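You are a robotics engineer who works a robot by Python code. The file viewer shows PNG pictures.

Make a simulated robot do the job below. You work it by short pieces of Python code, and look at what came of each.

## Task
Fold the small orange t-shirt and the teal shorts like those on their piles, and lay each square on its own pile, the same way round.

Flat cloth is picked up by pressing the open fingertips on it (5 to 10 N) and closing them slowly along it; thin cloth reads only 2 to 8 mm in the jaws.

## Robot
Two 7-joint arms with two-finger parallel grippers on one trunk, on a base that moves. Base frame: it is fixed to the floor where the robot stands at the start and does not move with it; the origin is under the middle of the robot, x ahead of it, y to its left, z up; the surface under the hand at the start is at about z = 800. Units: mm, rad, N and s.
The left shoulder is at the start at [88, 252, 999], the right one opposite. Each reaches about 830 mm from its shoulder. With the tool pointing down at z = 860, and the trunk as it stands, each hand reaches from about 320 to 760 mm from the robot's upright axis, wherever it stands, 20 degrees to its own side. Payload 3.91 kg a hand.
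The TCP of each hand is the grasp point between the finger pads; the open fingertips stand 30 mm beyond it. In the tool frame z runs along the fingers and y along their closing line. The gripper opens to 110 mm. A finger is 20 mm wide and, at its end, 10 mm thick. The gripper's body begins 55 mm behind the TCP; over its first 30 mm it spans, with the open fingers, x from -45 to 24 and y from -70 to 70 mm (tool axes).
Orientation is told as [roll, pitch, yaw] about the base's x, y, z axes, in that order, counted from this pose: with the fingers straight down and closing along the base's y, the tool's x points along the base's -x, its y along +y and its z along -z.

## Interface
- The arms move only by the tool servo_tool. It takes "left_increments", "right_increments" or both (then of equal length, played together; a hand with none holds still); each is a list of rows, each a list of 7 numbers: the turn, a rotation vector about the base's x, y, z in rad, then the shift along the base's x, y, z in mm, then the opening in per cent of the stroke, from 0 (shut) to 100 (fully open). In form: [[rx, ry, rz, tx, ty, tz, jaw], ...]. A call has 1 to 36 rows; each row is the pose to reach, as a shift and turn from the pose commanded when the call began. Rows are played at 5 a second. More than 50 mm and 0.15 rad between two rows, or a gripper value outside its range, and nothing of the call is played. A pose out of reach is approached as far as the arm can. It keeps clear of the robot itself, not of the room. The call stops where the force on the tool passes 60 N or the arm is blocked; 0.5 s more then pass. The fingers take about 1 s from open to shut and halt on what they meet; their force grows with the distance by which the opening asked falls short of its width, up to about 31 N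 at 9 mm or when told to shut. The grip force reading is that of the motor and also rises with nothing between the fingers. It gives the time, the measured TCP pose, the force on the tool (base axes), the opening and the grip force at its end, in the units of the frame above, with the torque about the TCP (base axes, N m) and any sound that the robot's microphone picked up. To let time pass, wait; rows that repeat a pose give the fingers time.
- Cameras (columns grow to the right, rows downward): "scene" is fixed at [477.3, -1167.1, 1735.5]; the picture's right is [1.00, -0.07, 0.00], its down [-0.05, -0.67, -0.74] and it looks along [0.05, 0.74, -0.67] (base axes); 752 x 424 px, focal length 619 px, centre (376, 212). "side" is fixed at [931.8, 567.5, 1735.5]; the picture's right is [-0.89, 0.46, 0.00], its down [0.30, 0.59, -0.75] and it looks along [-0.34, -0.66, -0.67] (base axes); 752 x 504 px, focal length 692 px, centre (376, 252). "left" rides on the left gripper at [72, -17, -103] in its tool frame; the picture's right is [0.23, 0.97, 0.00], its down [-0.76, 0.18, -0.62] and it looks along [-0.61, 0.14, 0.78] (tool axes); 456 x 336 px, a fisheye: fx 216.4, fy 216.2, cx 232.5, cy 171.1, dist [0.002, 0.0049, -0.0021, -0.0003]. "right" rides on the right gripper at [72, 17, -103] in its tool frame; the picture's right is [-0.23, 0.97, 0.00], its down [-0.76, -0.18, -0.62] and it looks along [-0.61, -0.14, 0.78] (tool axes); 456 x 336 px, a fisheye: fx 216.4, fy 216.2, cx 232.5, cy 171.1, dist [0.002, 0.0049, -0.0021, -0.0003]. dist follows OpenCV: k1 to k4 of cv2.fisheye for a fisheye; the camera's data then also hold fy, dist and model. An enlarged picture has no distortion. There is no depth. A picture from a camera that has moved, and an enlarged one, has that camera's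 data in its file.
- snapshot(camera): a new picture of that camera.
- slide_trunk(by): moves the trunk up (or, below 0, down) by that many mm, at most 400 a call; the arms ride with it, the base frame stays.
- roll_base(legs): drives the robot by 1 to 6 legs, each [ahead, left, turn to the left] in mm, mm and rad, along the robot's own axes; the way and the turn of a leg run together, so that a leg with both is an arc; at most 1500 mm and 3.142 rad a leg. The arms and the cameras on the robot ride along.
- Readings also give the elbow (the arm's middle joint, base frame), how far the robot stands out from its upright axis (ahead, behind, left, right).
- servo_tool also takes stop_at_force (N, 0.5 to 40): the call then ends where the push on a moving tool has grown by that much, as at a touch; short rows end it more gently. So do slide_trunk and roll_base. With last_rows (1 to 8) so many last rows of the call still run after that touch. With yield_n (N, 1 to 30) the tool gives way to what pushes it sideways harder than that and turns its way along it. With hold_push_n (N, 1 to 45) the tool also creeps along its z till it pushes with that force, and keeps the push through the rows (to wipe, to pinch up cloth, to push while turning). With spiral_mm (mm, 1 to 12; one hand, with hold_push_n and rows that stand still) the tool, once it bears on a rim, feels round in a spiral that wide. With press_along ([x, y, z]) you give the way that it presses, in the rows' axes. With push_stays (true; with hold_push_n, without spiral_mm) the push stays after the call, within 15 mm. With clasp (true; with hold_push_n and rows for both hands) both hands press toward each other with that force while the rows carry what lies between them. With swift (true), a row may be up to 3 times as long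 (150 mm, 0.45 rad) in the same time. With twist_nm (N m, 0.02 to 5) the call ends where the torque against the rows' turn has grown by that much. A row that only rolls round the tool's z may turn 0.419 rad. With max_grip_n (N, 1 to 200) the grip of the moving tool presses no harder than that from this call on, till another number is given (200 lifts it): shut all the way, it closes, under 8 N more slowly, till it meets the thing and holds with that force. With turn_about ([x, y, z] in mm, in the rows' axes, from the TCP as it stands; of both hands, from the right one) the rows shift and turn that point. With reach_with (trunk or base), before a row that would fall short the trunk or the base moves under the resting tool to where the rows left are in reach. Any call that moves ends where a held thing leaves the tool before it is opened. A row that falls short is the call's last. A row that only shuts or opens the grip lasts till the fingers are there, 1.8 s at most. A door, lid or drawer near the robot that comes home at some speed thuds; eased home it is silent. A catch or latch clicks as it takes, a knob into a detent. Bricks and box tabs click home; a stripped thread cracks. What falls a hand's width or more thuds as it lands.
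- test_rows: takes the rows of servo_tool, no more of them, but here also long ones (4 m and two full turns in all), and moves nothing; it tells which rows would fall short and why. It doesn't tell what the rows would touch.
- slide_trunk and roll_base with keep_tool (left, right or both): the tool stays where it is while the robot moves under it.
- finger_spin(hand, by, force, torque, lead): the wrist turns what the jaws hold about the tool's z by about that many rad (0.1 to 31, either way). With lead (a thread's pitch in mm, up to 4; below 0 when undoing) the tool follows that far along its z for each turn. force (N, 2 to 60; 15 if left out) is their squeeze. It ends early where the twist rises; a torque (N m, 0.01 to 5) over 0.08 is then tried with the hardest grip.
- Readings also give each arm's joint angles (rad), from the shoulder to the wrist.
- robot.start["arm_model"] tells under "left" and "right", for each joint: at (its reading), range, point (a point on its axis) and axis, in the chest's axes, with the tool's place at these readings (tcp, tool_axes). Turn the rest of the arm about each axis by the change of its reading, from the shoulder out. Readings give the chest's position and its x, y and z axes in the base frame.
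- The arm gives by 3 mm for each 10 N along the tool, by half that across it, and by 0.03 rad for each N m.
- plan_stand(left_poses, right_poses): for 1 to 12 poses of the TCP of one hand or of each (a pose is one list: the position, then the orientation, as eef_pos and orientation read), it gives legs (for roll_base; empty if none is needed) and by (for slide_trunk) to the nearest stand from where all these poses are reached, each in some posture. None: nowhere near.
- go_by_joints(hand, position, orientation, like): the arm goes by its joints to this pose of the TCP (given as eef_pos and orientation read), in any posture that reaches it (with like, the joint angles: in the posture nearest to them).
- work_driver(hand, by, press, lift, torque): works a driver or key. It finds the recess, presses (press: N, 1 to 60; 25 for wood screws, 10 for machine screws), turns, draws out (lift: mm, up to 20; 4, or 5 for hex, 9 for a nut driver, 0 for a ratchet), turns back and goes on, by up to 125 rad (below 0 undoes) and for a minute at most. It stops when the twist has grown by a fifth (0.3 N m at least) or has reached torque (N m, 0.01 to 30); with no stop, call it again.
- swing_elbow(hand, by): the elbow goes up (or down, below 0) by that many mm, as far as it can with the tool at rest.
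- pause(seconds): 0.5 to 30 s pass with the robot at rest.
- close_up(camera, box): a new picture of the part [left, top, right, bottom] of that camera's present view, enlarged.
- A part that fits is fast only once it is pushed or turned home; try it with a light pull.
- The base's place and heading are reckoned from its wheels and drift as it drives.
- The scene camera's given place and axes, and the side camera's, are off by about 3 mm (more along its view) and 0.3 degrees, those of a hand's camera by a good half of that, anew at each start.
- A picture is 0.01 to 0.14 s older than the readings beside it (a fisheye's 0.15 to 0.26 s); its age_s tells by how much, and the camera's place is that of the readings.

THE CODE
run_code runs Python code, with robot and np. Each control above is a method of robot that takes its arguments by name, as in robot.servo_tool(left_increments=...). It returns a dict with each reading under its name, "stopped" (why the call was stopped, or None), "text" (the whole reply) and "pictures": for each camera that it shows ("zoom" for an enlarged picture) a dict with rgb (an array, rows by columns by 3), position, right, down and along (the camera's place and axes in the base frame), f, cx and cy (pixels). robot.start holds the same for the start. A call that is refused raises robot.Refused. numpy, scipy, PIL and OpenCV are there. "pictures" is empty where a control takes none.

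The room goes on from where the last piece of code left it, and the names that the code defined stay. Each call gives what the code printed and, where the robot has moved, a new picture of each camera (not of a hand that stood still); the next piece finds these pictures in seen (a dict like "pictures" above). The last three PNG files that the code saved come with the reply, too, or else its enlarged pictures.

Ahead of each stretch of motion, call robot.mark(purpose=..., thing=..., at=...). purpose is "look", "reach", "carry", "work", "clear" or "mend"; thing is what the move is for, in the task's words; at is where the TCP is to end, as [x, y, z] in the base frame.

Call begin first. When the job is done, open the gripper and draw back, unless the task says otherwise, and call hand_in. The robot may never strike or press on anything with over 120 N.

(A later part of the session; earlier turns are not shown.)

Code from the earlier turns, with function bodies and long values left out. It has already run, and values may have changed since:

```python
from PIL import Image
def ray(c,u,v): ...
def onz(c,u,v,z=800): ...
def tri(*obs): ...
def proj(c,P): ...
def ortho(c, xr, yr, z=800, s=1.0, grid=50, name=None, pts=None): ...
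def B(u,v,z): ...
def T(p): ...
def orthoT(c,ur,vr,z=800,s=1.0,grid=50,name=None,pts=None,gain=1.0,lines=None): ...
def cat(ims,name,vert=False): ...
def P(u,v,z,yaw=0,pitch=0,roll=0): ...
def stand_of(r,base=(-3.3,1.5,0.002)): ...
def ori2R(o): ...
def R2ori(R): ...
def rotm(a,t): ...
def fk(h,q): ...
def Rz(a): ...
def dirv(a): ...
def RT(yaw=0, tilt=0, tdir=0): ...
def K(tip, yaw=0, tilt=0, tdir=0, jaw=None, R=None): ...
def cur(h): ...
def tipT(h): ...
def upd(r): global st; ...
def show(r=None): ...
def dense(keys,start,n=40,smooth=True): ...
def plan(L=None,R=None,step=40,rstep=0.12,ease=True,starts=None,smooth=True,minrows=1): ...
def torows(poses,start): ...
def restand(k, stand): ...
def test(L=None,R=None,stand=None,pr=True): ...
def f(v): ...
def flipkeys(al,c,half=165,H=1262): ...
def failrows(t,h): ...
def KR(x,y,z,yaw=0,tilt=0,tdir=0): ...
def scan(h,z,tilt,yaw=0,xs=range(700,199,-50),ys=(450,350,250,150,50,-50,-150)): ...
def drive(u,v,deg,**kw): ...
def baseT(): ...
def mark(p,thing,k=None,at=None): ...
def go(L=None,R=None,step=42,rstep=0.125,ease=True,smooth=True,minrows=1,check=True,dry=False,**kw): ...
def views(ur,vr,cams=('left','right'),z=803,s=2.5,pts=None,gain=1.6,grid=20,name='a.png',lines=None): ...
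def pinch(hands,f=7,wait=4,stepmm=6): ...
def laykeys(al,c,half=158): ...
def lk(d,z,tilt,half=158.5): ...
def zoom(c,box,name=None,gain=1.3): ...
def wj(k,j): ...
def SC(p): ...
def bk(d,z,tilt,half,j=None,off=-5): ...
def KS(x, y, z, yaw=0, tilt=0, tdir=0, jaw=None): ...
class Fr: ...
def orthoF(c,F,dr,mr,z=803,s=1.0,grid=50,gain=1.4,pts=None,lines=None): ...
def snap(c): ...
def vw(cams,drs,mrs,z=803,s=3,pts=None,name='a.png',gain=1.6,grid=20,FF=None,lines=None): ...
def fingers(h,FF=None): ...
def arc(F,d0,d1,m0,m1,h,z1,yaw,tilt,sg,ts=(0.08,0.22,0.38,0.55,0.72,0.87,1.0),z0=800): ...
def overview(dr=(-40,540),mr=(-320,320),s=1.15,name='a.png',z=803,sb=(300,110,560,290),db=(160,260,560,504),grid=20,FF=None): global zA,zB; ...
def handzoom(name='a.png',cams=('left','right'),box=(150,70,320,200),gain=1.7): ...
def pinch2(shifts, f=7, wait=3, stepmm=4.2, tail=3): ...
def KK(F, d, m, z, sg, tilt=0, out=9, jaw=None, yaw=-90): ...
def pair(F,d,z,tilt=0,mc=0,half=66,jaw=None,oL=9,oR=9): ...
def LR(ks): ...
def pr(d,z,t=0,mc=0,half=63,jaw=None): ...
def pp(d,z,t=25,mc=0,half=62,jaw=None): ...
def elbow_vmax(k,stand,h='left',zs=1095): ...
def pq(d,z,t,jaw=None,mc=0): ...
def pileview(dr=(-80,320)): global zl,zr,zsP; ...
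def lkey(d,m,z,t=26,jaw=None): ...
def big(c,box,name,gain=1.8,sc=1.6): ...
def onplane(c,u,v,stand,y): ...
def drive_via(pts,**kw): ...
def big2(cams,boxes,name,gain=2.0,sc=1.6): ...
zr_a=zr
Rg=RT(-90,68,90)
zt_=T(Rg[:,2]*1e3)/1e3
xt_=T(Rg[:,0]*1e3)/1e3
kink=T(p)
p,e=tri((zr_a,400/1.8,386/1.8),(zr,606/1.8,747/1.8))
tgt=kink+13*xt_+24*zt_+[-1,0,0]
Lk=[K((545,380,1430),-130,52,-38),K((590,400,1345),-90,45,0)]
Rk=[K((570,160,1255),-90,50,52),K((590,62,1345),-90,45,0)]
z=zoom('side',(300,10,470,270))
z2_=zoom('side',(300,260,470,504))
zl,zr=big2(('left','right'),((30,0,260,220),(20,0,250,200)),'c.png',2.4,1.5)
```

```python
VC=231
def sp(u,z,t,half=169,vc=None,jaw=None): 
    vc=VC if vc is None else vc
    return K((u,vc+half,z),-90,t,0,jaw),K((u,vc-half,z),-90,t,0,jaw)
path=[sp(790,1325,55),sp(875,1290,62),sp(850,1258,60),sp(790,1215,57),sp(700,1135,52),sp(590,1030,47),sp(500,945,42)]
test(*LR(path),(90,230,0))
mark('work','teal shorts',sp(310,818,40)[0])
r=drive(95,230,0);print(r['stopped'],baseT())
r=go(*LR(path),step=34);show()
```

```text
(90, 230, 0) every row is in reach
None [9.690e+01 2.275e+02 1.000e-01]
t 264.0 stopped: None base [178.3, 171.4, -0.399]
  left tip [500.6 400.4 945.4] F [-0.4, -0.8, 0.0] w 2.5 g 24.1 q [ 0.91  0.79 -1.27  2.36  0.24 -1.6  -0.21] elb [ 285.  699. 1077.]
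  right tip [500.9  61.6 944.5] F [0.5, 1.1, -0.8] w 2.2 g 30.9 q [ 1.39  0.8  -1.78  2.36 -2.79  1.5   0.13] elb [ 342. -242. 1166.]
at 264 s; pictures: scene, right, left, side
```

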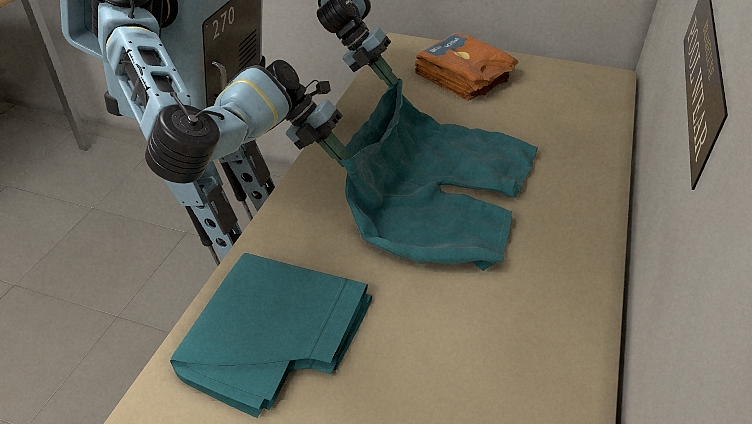

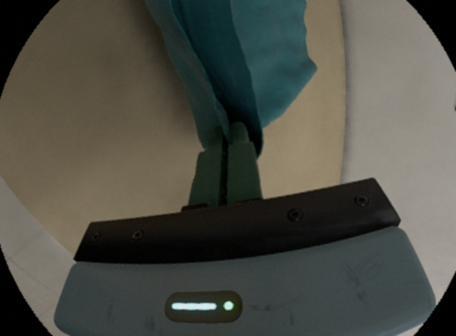

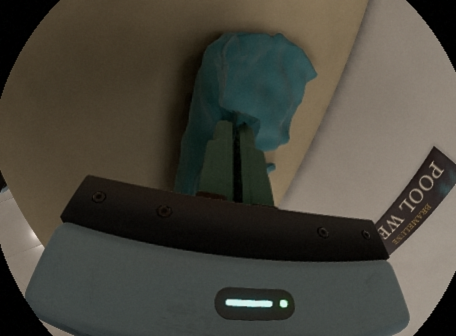

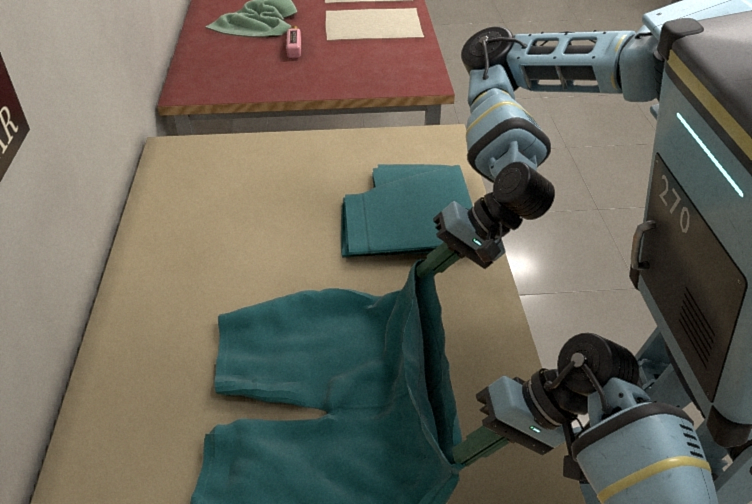

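```python
FT=Fr((1000,VC),0)
def tview(name='a.png',ur=(260,960),vr=(-140,620),s=0.95,z=803,sb=(300,70,570,300),db=(150,240,560,504)):
    global zA,zB
    zA=zoom('scene',sb);zB=zoom('side',db)
    cat([orthoT(c,ur,vr,z=z,s=s,grid=50,gain=1.7) for c in(zA,zB)],name)
tview();h2=big('scene',(330,70,560,285),'b.png',2.0,1.8);h1=big('side',(180,250,480,504),'c.png',2.0,1.6)
```

```text
at 264 s; pictures: a.png, b.png, c.png
```

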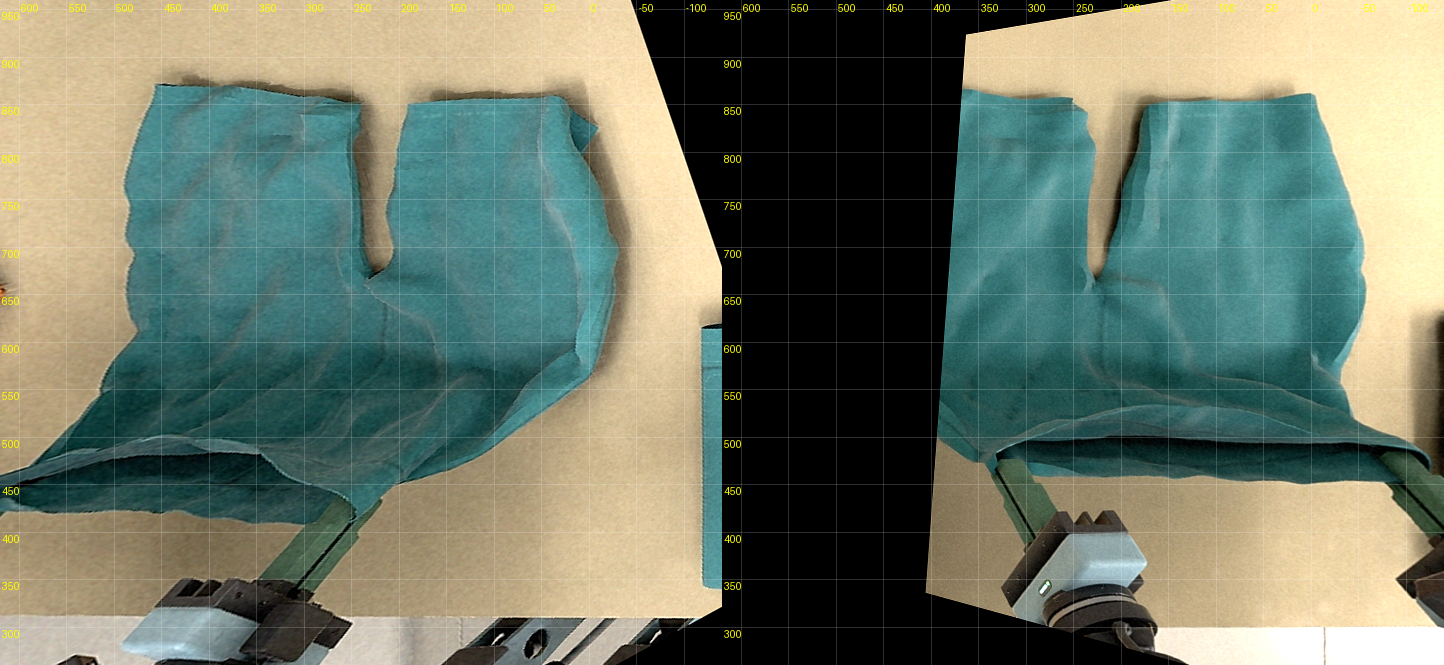

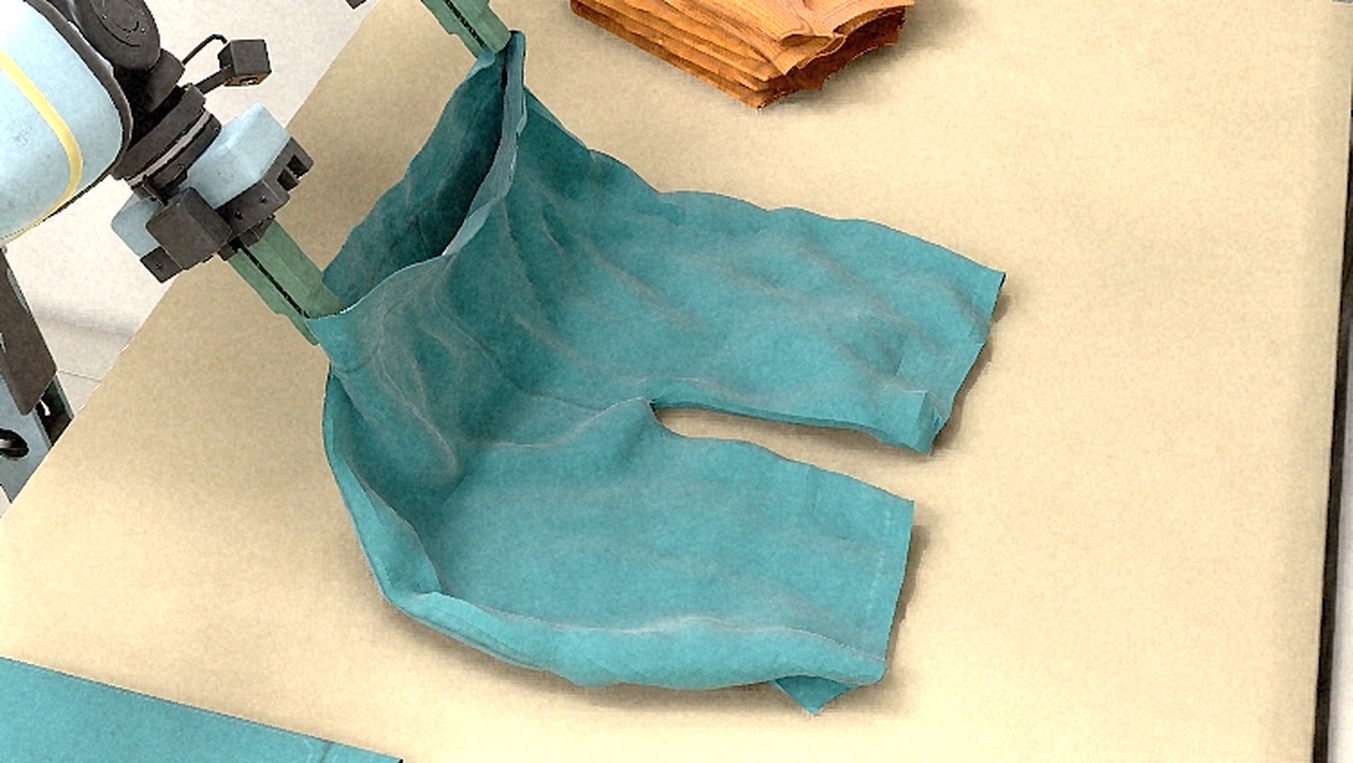

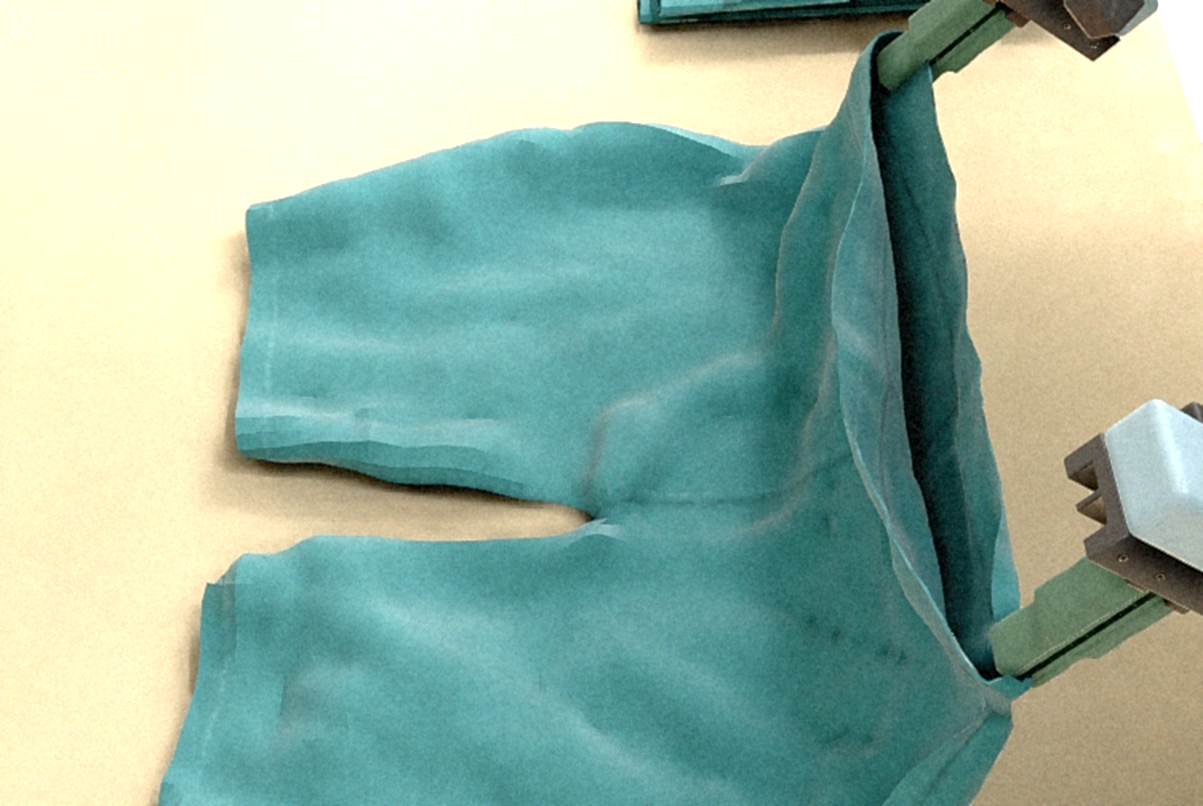

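```python
r=drive(-45,228,0);print(r['stopped'],baseT(),tipT('left'),tipT('right'))
r=go(*LR([sp(340,890,40,170),sp(322,850,40,171)]),step=24);show()
tview()
cat([orthoT(snap('left'),(220,520),(280,560),z=802,s=2.2,grid=20,gain=1.8),orthoT(snap('right'),(220,520),(-80,200),z=802,s=2.2,grid=20,gain=1.8)],'b.png')
h2=big('scene',(260,80,520,300),'c.png',2.0,1.8)
```

```text
None [-42.  232.3  -0. ] [361.30126722 400.18979528 944.94517755] [362.00112813  62.1948034  944.44476793]
TEST 6 right hand would fall short: row 5, 6 (row 5: joint 3, 5 at its end (1 is at the shoulder); short by 8.0 mm and 0.0 rad; another posture of the arm reaches the last pose; with reach_with the robot looks for a place from which the rows are in reach)
Traceback (most recent call last):
  File "code87", line 3, in <module>
    r=go(*LR([sp(340,890,40,170),sp(322,850,40,171)]),step=24);show()
  File "code9", line 23, in go
    raise RuntimeError('rows fall short')
RuntimeError: rows fall short
at 266 s; pictures: scene, right, left, side
```

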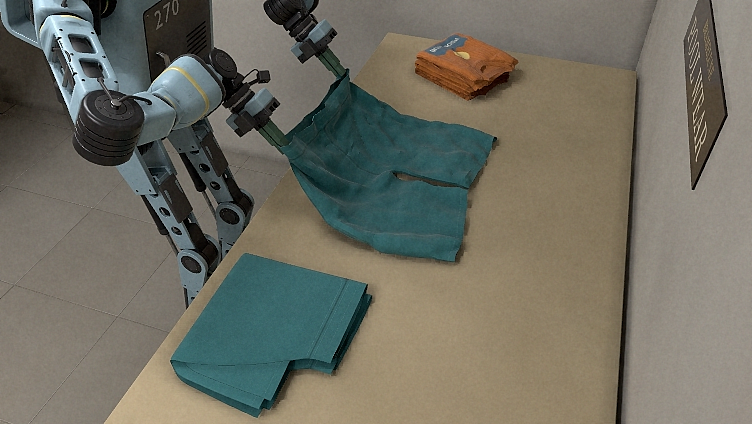

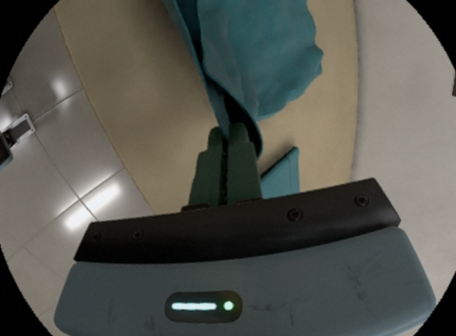

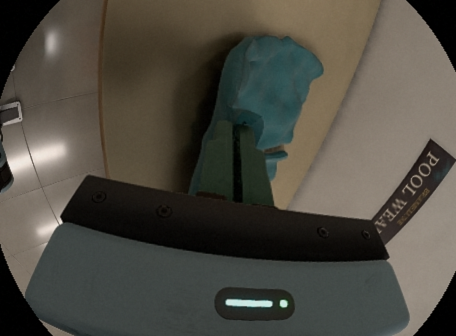

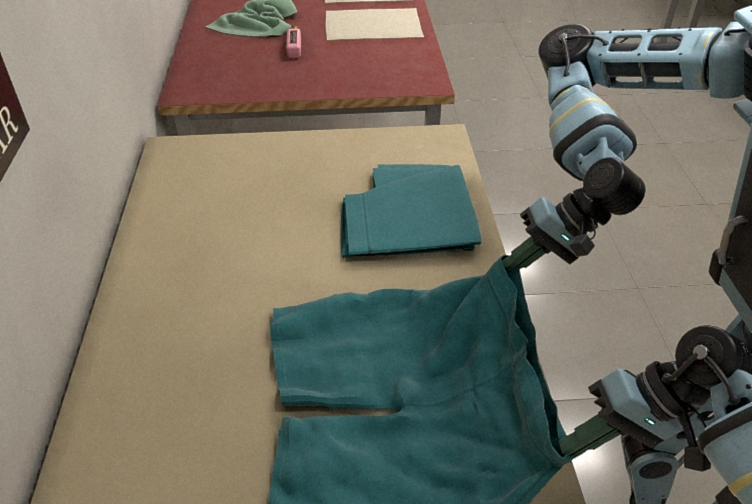

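```python
tview(sb=(260,60,540,290));show()
cat([orthoT(snap('left'),(220,520),(280,560),z=800,s=2.2,grid=20,gain=1.8),orthoT(snap('right'),(220,520),(-80,200),z=800,s=2.2,grid=20,gain=1.8)],'b.png')
for t in(35,28,20): test(*LR([sp(340,890,(42+t)/2,170),sp(322,850,t,171),sp(308,818,t,171)]))
```

```text
t 266.2 stopped: None base [52.1, 230.2, -0.402]
  left tip [361.3 400.2 944.9] F [0.1, -0.6, -0.1] w 2.5 g 24.2 q [ 0.91  0.79 -1.27  2.36  0.24 -1.6  -0.21] elb [ 145.  699. 1076.]
  right tip [362.   62.2 944.4] F [1.0, 0.8, -0.9] w 2.2 g 30.6 q [ 1.39  0.8  -1.78  2.36 -2.79  1.5   0.13] elb [ 202. -241. 1166.]
None every row is in reach
None every row is in reach
None every row is in reach
at 266 s; pictures: scene, side, a.png, b.png
```

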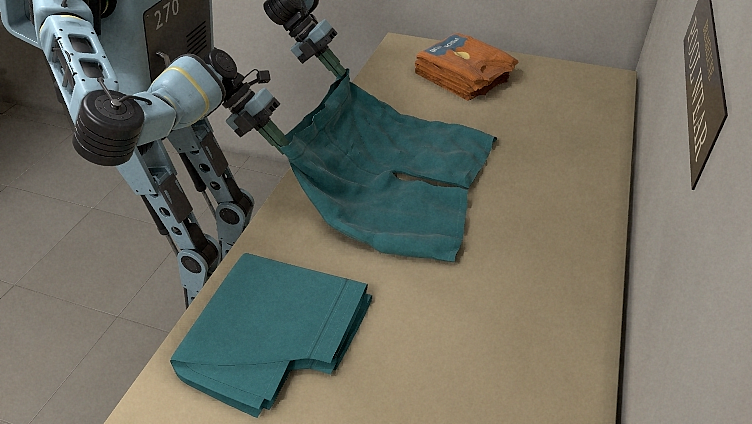

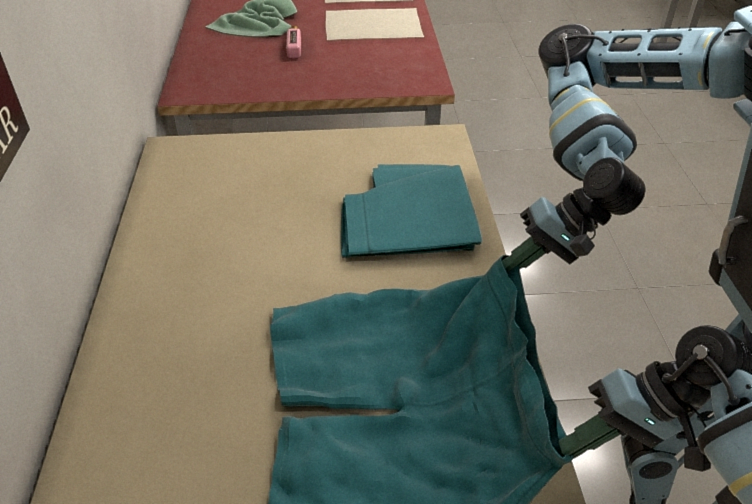

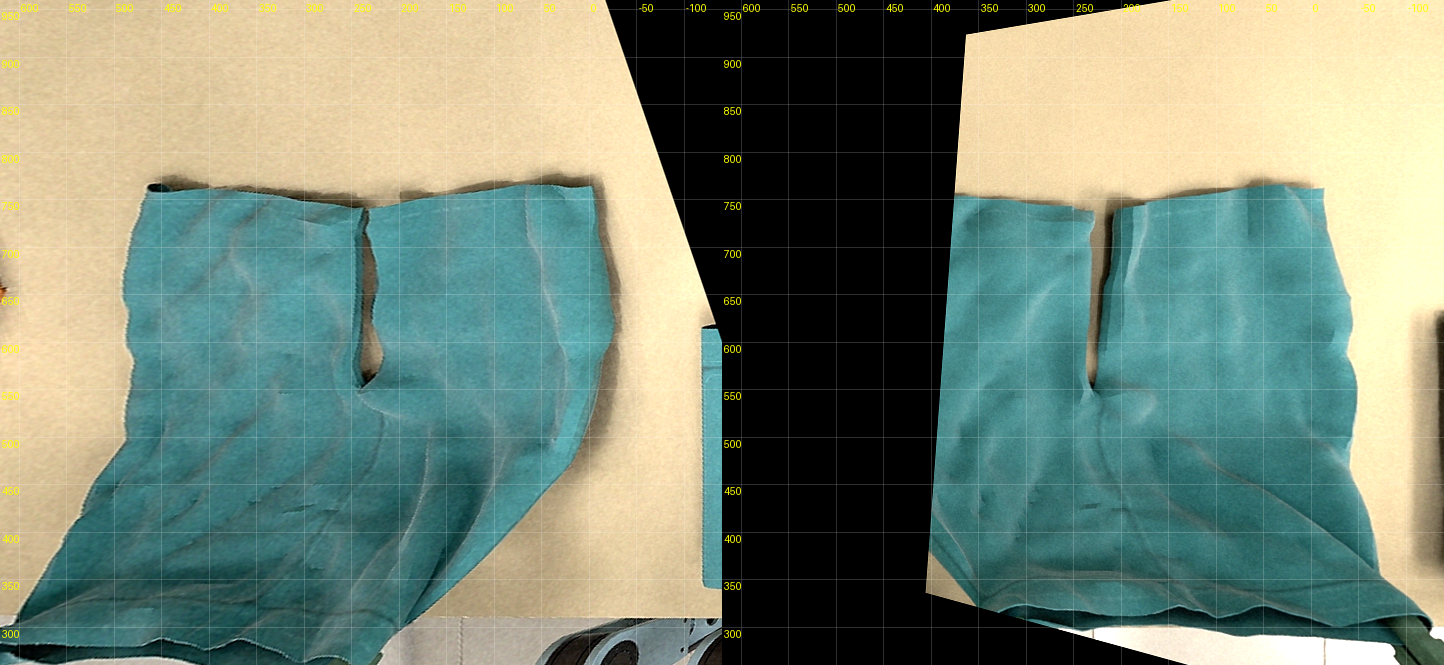

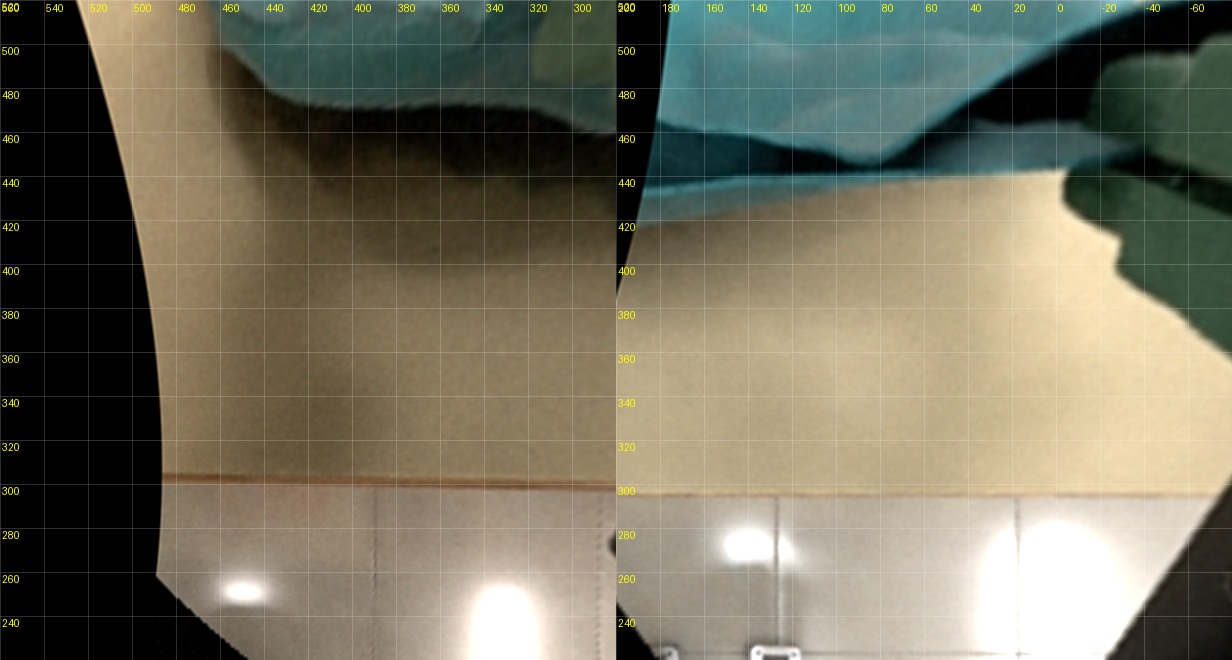

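```python
def sp2(u,z,t,half=170,jaw=None,du=7): return K((u+du,VC+half,z),-90,t,0,jaw),K((u,VC-half,z),-90,t,0,jaw)
r=go(*LR([sp2(328,885,37,du=3),sp2(310,845,34,171),sp2(303,814,33,171)]),step=20);show()
tview(ur=(220,900),sb=(240,80,540,300))
h2=big('scene',(240,80,520,300),'b.png',2.0,1.8);zl,zr=big2(('left','right'),((130,0,380,220),(130,0,380,220)),'c.png',2.4,1.5)
```

```text
t 268.4 stopped: None base [51.8, 230.3, -0.402]
  left tip [309.1 402.  815.1] F [-0.6, -0.8, 0.9] w 2.5 g 24.4 q [ 0.71  0.78 -1.39  2.18  0.11 -1.4  -0.15] elb [ 104.  696. 1041.]
  right tip [302.8  59.7 814. ] F [0.8, 0.7, -0.1] w 2.2 g 31.2 q [ 1.66  0.43 -2.52  2.2  -2.86  1.24  0.78] elb [ 273. -145. 1210.]
at 268 s; pictures: scene, right, left, side, a.png, b.png, c.png
```

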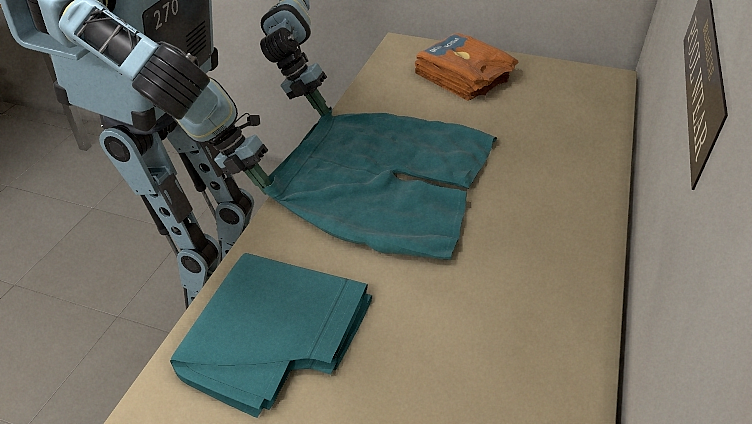

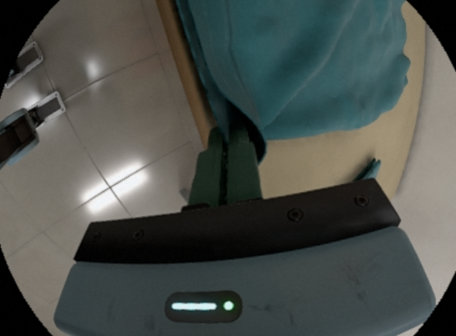

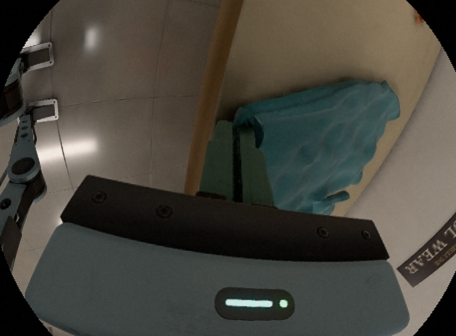

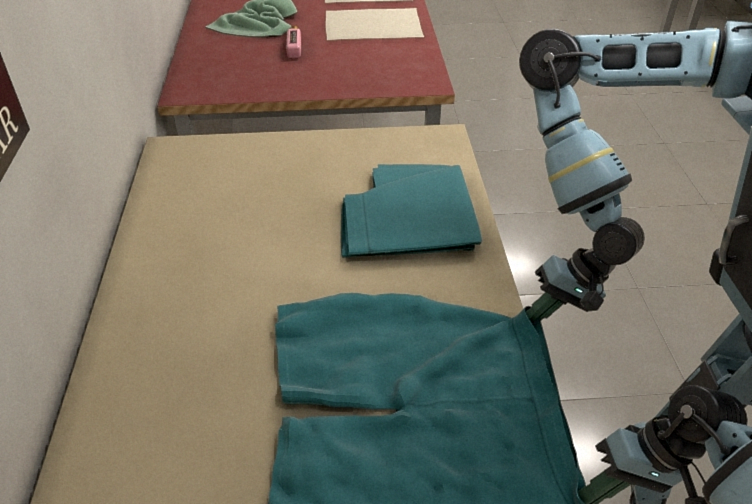

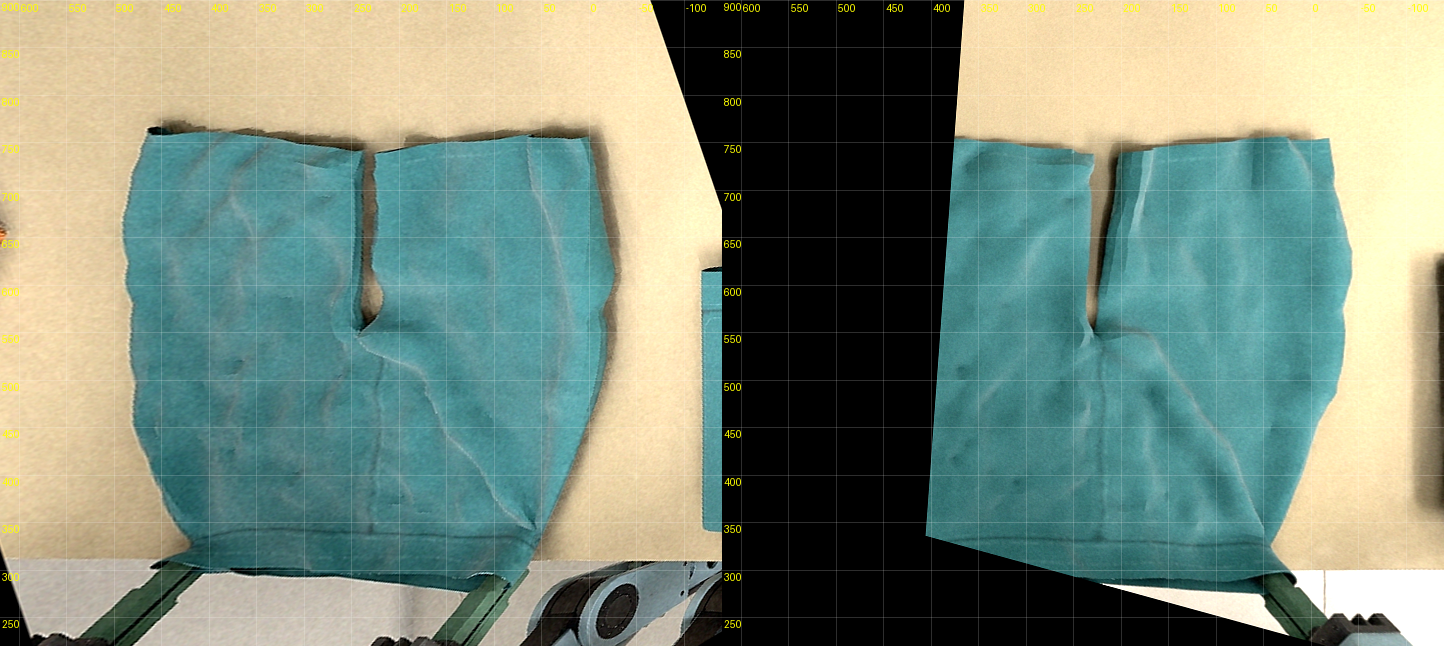

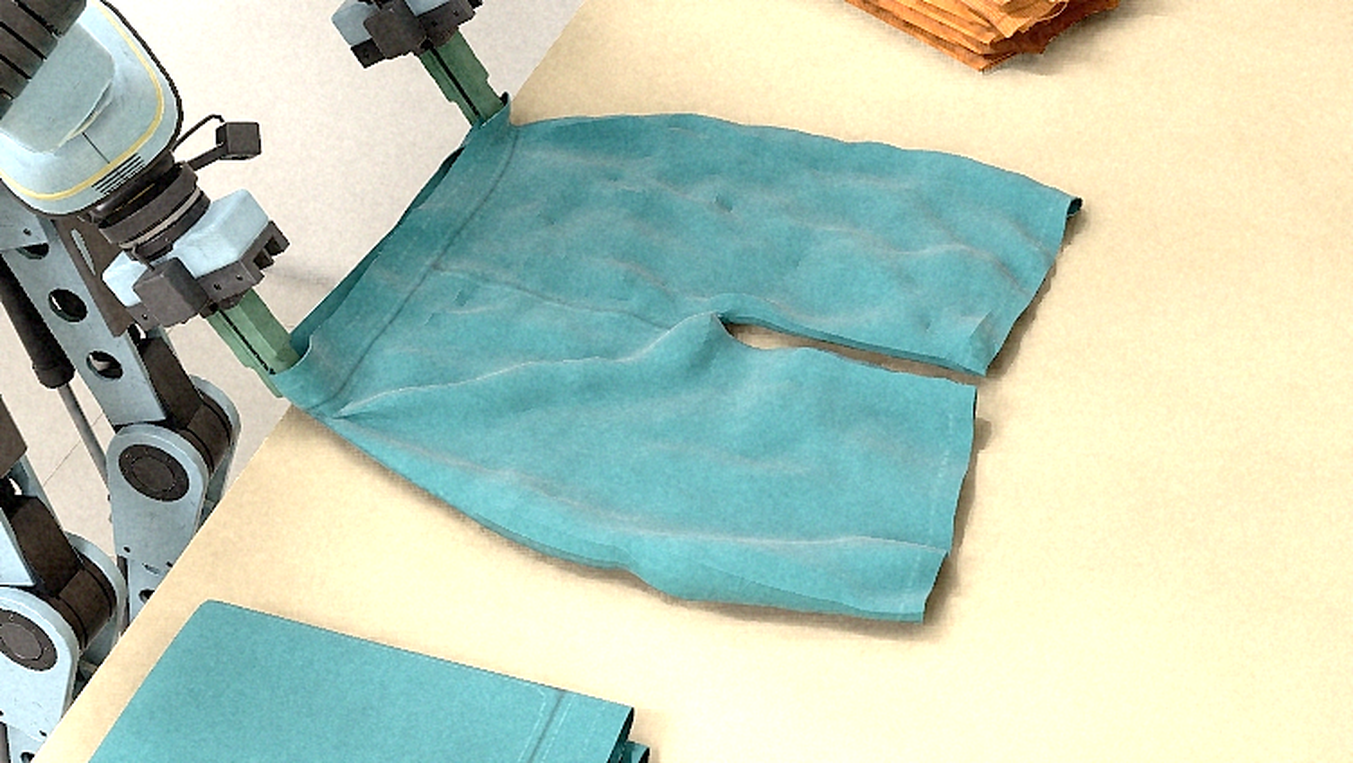

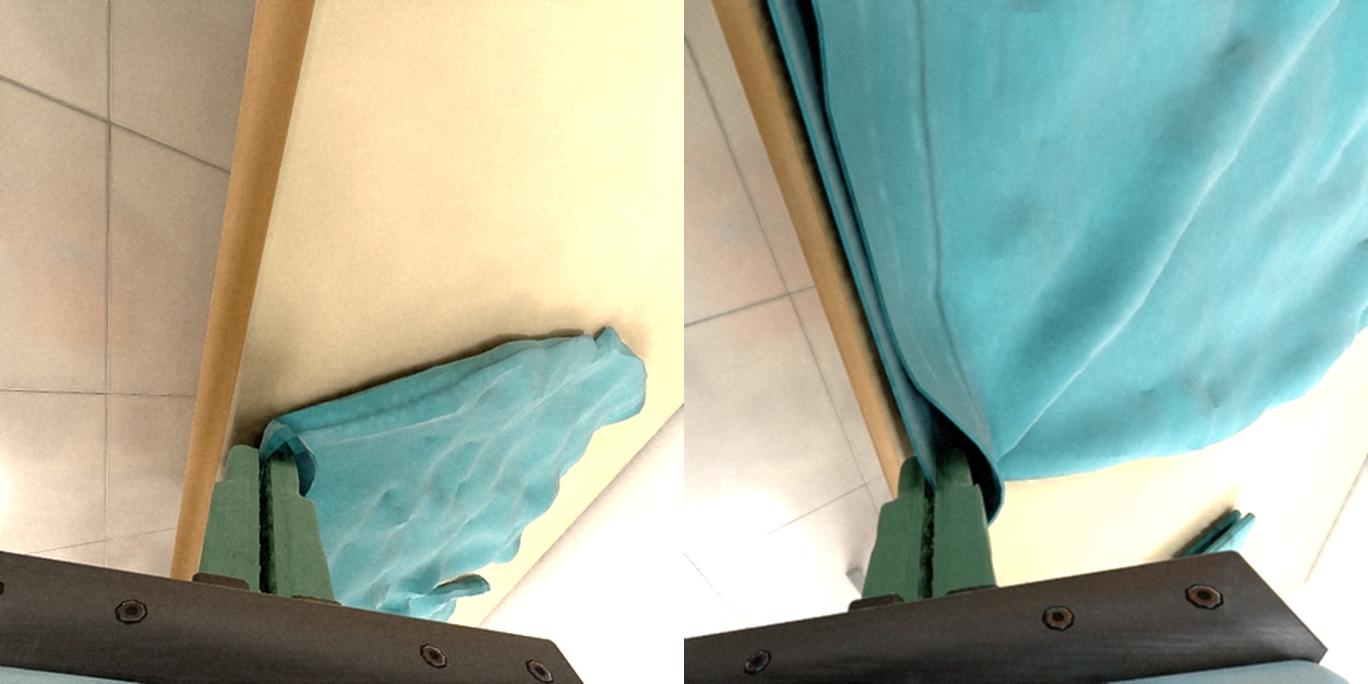

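```python
import inspect
show()
print(baseT())
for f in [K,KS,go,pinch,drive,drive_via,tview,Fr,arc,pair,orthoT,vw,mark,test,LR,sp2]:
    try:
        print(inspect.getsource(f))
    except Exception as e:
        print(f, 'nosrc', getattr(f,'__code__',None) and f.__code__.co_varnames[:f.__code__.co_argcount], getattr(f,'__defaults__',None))
```

```text
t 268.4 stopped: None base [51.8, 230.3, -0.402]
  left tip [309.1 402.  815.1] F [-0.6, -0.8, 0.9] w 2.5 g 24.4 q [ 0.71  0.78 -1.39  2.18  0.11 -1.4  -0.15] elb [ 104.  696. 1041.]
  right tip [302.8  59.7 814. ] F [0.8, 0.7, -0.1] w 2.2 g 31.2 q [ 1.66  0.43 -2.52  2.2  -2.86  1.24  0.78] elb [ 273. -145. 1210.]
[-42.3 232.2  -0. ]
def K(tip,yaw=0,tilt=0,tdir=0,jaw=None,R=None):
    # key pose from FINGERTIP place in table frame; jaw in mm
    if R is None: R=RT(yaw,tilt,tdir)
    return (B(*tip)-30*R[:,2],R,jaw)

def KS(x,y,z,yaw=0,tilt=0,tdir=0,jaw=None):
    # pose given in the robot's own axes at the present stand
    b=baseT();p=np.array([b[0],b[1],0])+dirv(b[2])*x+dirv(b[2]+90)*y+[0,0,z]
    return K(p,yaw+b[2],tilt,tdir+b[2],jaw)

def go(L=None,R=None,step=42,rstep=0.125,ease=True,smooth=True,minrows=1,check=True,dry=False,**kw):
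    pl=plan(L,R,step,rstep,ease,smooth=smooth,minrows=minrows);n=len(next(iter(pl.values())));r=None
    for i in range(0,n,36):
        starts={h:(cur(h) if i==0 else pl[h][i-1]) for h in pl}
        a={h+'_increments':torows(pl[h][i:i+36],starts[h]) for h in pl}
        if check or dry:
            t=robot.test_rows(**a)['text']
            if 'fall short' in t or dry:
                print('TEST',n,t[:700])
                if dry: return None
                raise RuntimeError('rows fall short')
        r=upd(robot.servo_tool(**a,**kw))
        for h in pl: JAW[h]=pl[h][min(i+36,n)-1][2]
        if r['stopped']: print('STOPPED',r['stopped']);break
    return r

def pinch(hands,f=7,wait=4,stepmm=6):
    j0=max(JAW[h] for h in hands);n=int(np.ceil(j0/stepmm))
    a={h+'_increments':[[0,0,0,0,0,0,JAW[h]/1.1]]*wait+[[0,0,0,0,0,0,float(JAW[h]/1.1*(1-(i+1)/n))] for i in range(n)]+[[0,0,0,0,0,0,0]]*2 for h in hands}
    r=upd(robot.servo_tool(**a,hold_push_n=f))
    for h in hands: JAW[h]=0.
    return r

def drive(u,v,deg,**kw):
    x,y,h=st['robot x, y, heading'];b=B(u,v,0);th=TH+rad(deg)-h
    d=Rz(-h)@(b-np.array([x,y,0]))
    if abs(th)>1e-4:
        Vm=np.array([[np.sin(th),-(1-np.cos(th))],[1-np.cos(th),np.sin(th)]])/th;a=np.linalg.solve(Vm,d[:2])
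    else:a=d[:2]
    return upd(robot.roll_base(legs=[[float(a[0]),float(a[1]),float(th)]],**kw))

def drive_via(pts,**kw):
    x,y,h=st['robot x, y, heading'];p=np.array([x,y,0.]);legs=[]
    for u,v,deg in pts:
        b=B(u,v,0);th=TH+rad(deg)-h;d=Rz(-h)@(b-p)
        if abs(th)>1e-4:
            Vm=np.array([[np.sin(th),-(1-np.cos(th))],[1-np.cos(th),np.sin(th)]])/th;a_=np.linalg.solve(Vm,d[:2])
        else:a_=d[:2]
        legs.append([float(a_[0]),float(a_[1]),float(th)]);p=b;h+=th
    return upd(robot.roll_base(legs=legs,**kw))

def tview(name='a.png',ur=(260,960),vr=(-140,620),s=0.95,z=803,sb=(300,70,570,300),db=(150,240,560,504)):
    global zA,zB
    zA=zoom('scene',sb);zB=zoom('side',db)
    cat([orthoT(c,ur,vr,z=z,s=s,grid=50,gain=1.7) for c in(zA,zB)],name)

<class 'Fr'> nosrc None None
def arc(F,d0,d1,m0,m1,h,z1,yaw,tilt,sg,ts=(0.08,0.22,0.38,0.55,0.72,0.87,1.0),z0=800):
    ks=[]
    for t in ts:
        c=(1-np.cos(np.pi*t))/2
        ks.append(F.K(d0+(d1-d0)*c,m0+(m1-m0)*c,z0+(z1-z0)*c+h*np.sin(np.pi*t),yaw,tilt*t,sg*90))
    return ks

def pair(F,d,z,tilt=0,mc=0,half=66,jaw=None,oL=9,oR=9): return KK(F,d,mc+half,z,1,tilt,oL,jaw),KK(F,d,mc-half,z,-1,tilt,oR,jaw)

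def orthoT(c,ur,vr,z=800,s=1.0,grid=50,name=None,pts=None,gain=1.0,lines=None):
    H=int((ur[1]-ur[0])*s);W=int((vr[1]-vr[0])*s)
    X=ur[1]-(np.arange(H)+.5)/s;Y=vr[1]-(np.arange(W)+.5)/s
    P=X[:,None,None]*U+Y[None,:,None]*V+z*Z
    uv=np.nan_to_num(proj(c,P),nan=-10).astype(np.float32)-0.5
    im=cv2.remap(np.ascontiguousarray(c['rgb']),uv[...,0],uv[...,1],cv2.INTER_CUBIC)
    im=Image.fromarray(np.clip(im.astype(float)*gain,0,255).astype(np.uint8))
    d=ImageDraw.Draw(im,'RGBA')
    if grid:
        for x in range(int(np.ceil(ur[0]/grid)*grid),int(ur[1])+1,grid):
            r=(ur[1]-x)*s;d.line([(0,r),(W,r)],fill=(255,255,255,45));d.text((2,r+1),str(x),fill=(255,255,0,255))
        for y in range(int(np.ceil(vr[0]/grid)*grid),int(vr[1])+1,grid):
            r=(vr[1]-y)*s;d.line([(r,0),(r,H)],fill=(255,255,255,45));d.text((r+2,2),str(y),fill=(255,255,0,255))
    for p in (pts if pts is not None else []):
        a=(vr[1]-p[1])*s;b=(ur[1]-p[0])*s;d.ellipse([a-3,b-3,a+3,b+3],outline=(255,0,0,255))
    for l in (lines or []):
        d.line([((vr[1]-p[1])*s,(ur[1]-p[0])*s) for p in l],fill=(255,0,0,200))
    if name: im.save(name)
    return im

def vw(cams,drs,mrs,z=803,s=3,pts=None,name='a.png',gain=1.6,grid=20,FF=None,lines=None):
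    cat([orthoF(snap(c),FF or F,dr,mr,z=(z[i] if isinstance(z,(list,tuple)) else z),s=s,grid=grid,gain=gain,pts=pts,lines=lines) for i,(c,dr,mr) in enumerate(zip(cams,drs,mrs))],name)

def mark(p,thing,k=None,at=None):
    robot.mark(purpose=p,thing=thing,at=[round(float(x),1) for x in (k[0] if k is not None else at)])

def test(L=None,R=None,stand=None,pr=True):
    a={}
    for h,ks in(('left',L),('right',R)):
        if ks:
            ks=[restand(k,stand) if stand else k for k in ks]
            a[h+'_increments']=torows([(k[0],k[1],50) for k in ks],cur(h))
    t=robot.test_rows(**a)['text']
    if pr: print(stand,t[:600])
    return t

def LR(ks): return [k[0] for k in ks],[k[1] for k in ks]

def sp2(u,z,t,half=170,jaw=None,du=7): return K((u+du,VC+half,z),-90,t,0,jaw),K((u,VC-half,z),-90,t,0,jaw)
at 268 s; pictures: none, as the robot has not moved
```

```python
tview('a.png',ur=(240,900),vr=(-480,600),s=0.8,sb=(230,60,600,330),db=(120,170,620,504))
s1=snap('scene');s2=snap('side')
Image.fromarray(s1['rgb']).resize((1504,848),Image.LANCZOS).save('b.png')
Image.fromarray(s2['rgb']).resize((1504,1008),Image.LANCZOS).save('c.png')
```

```text
at 268 s; pictures: a.png, b.png, c.png
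```

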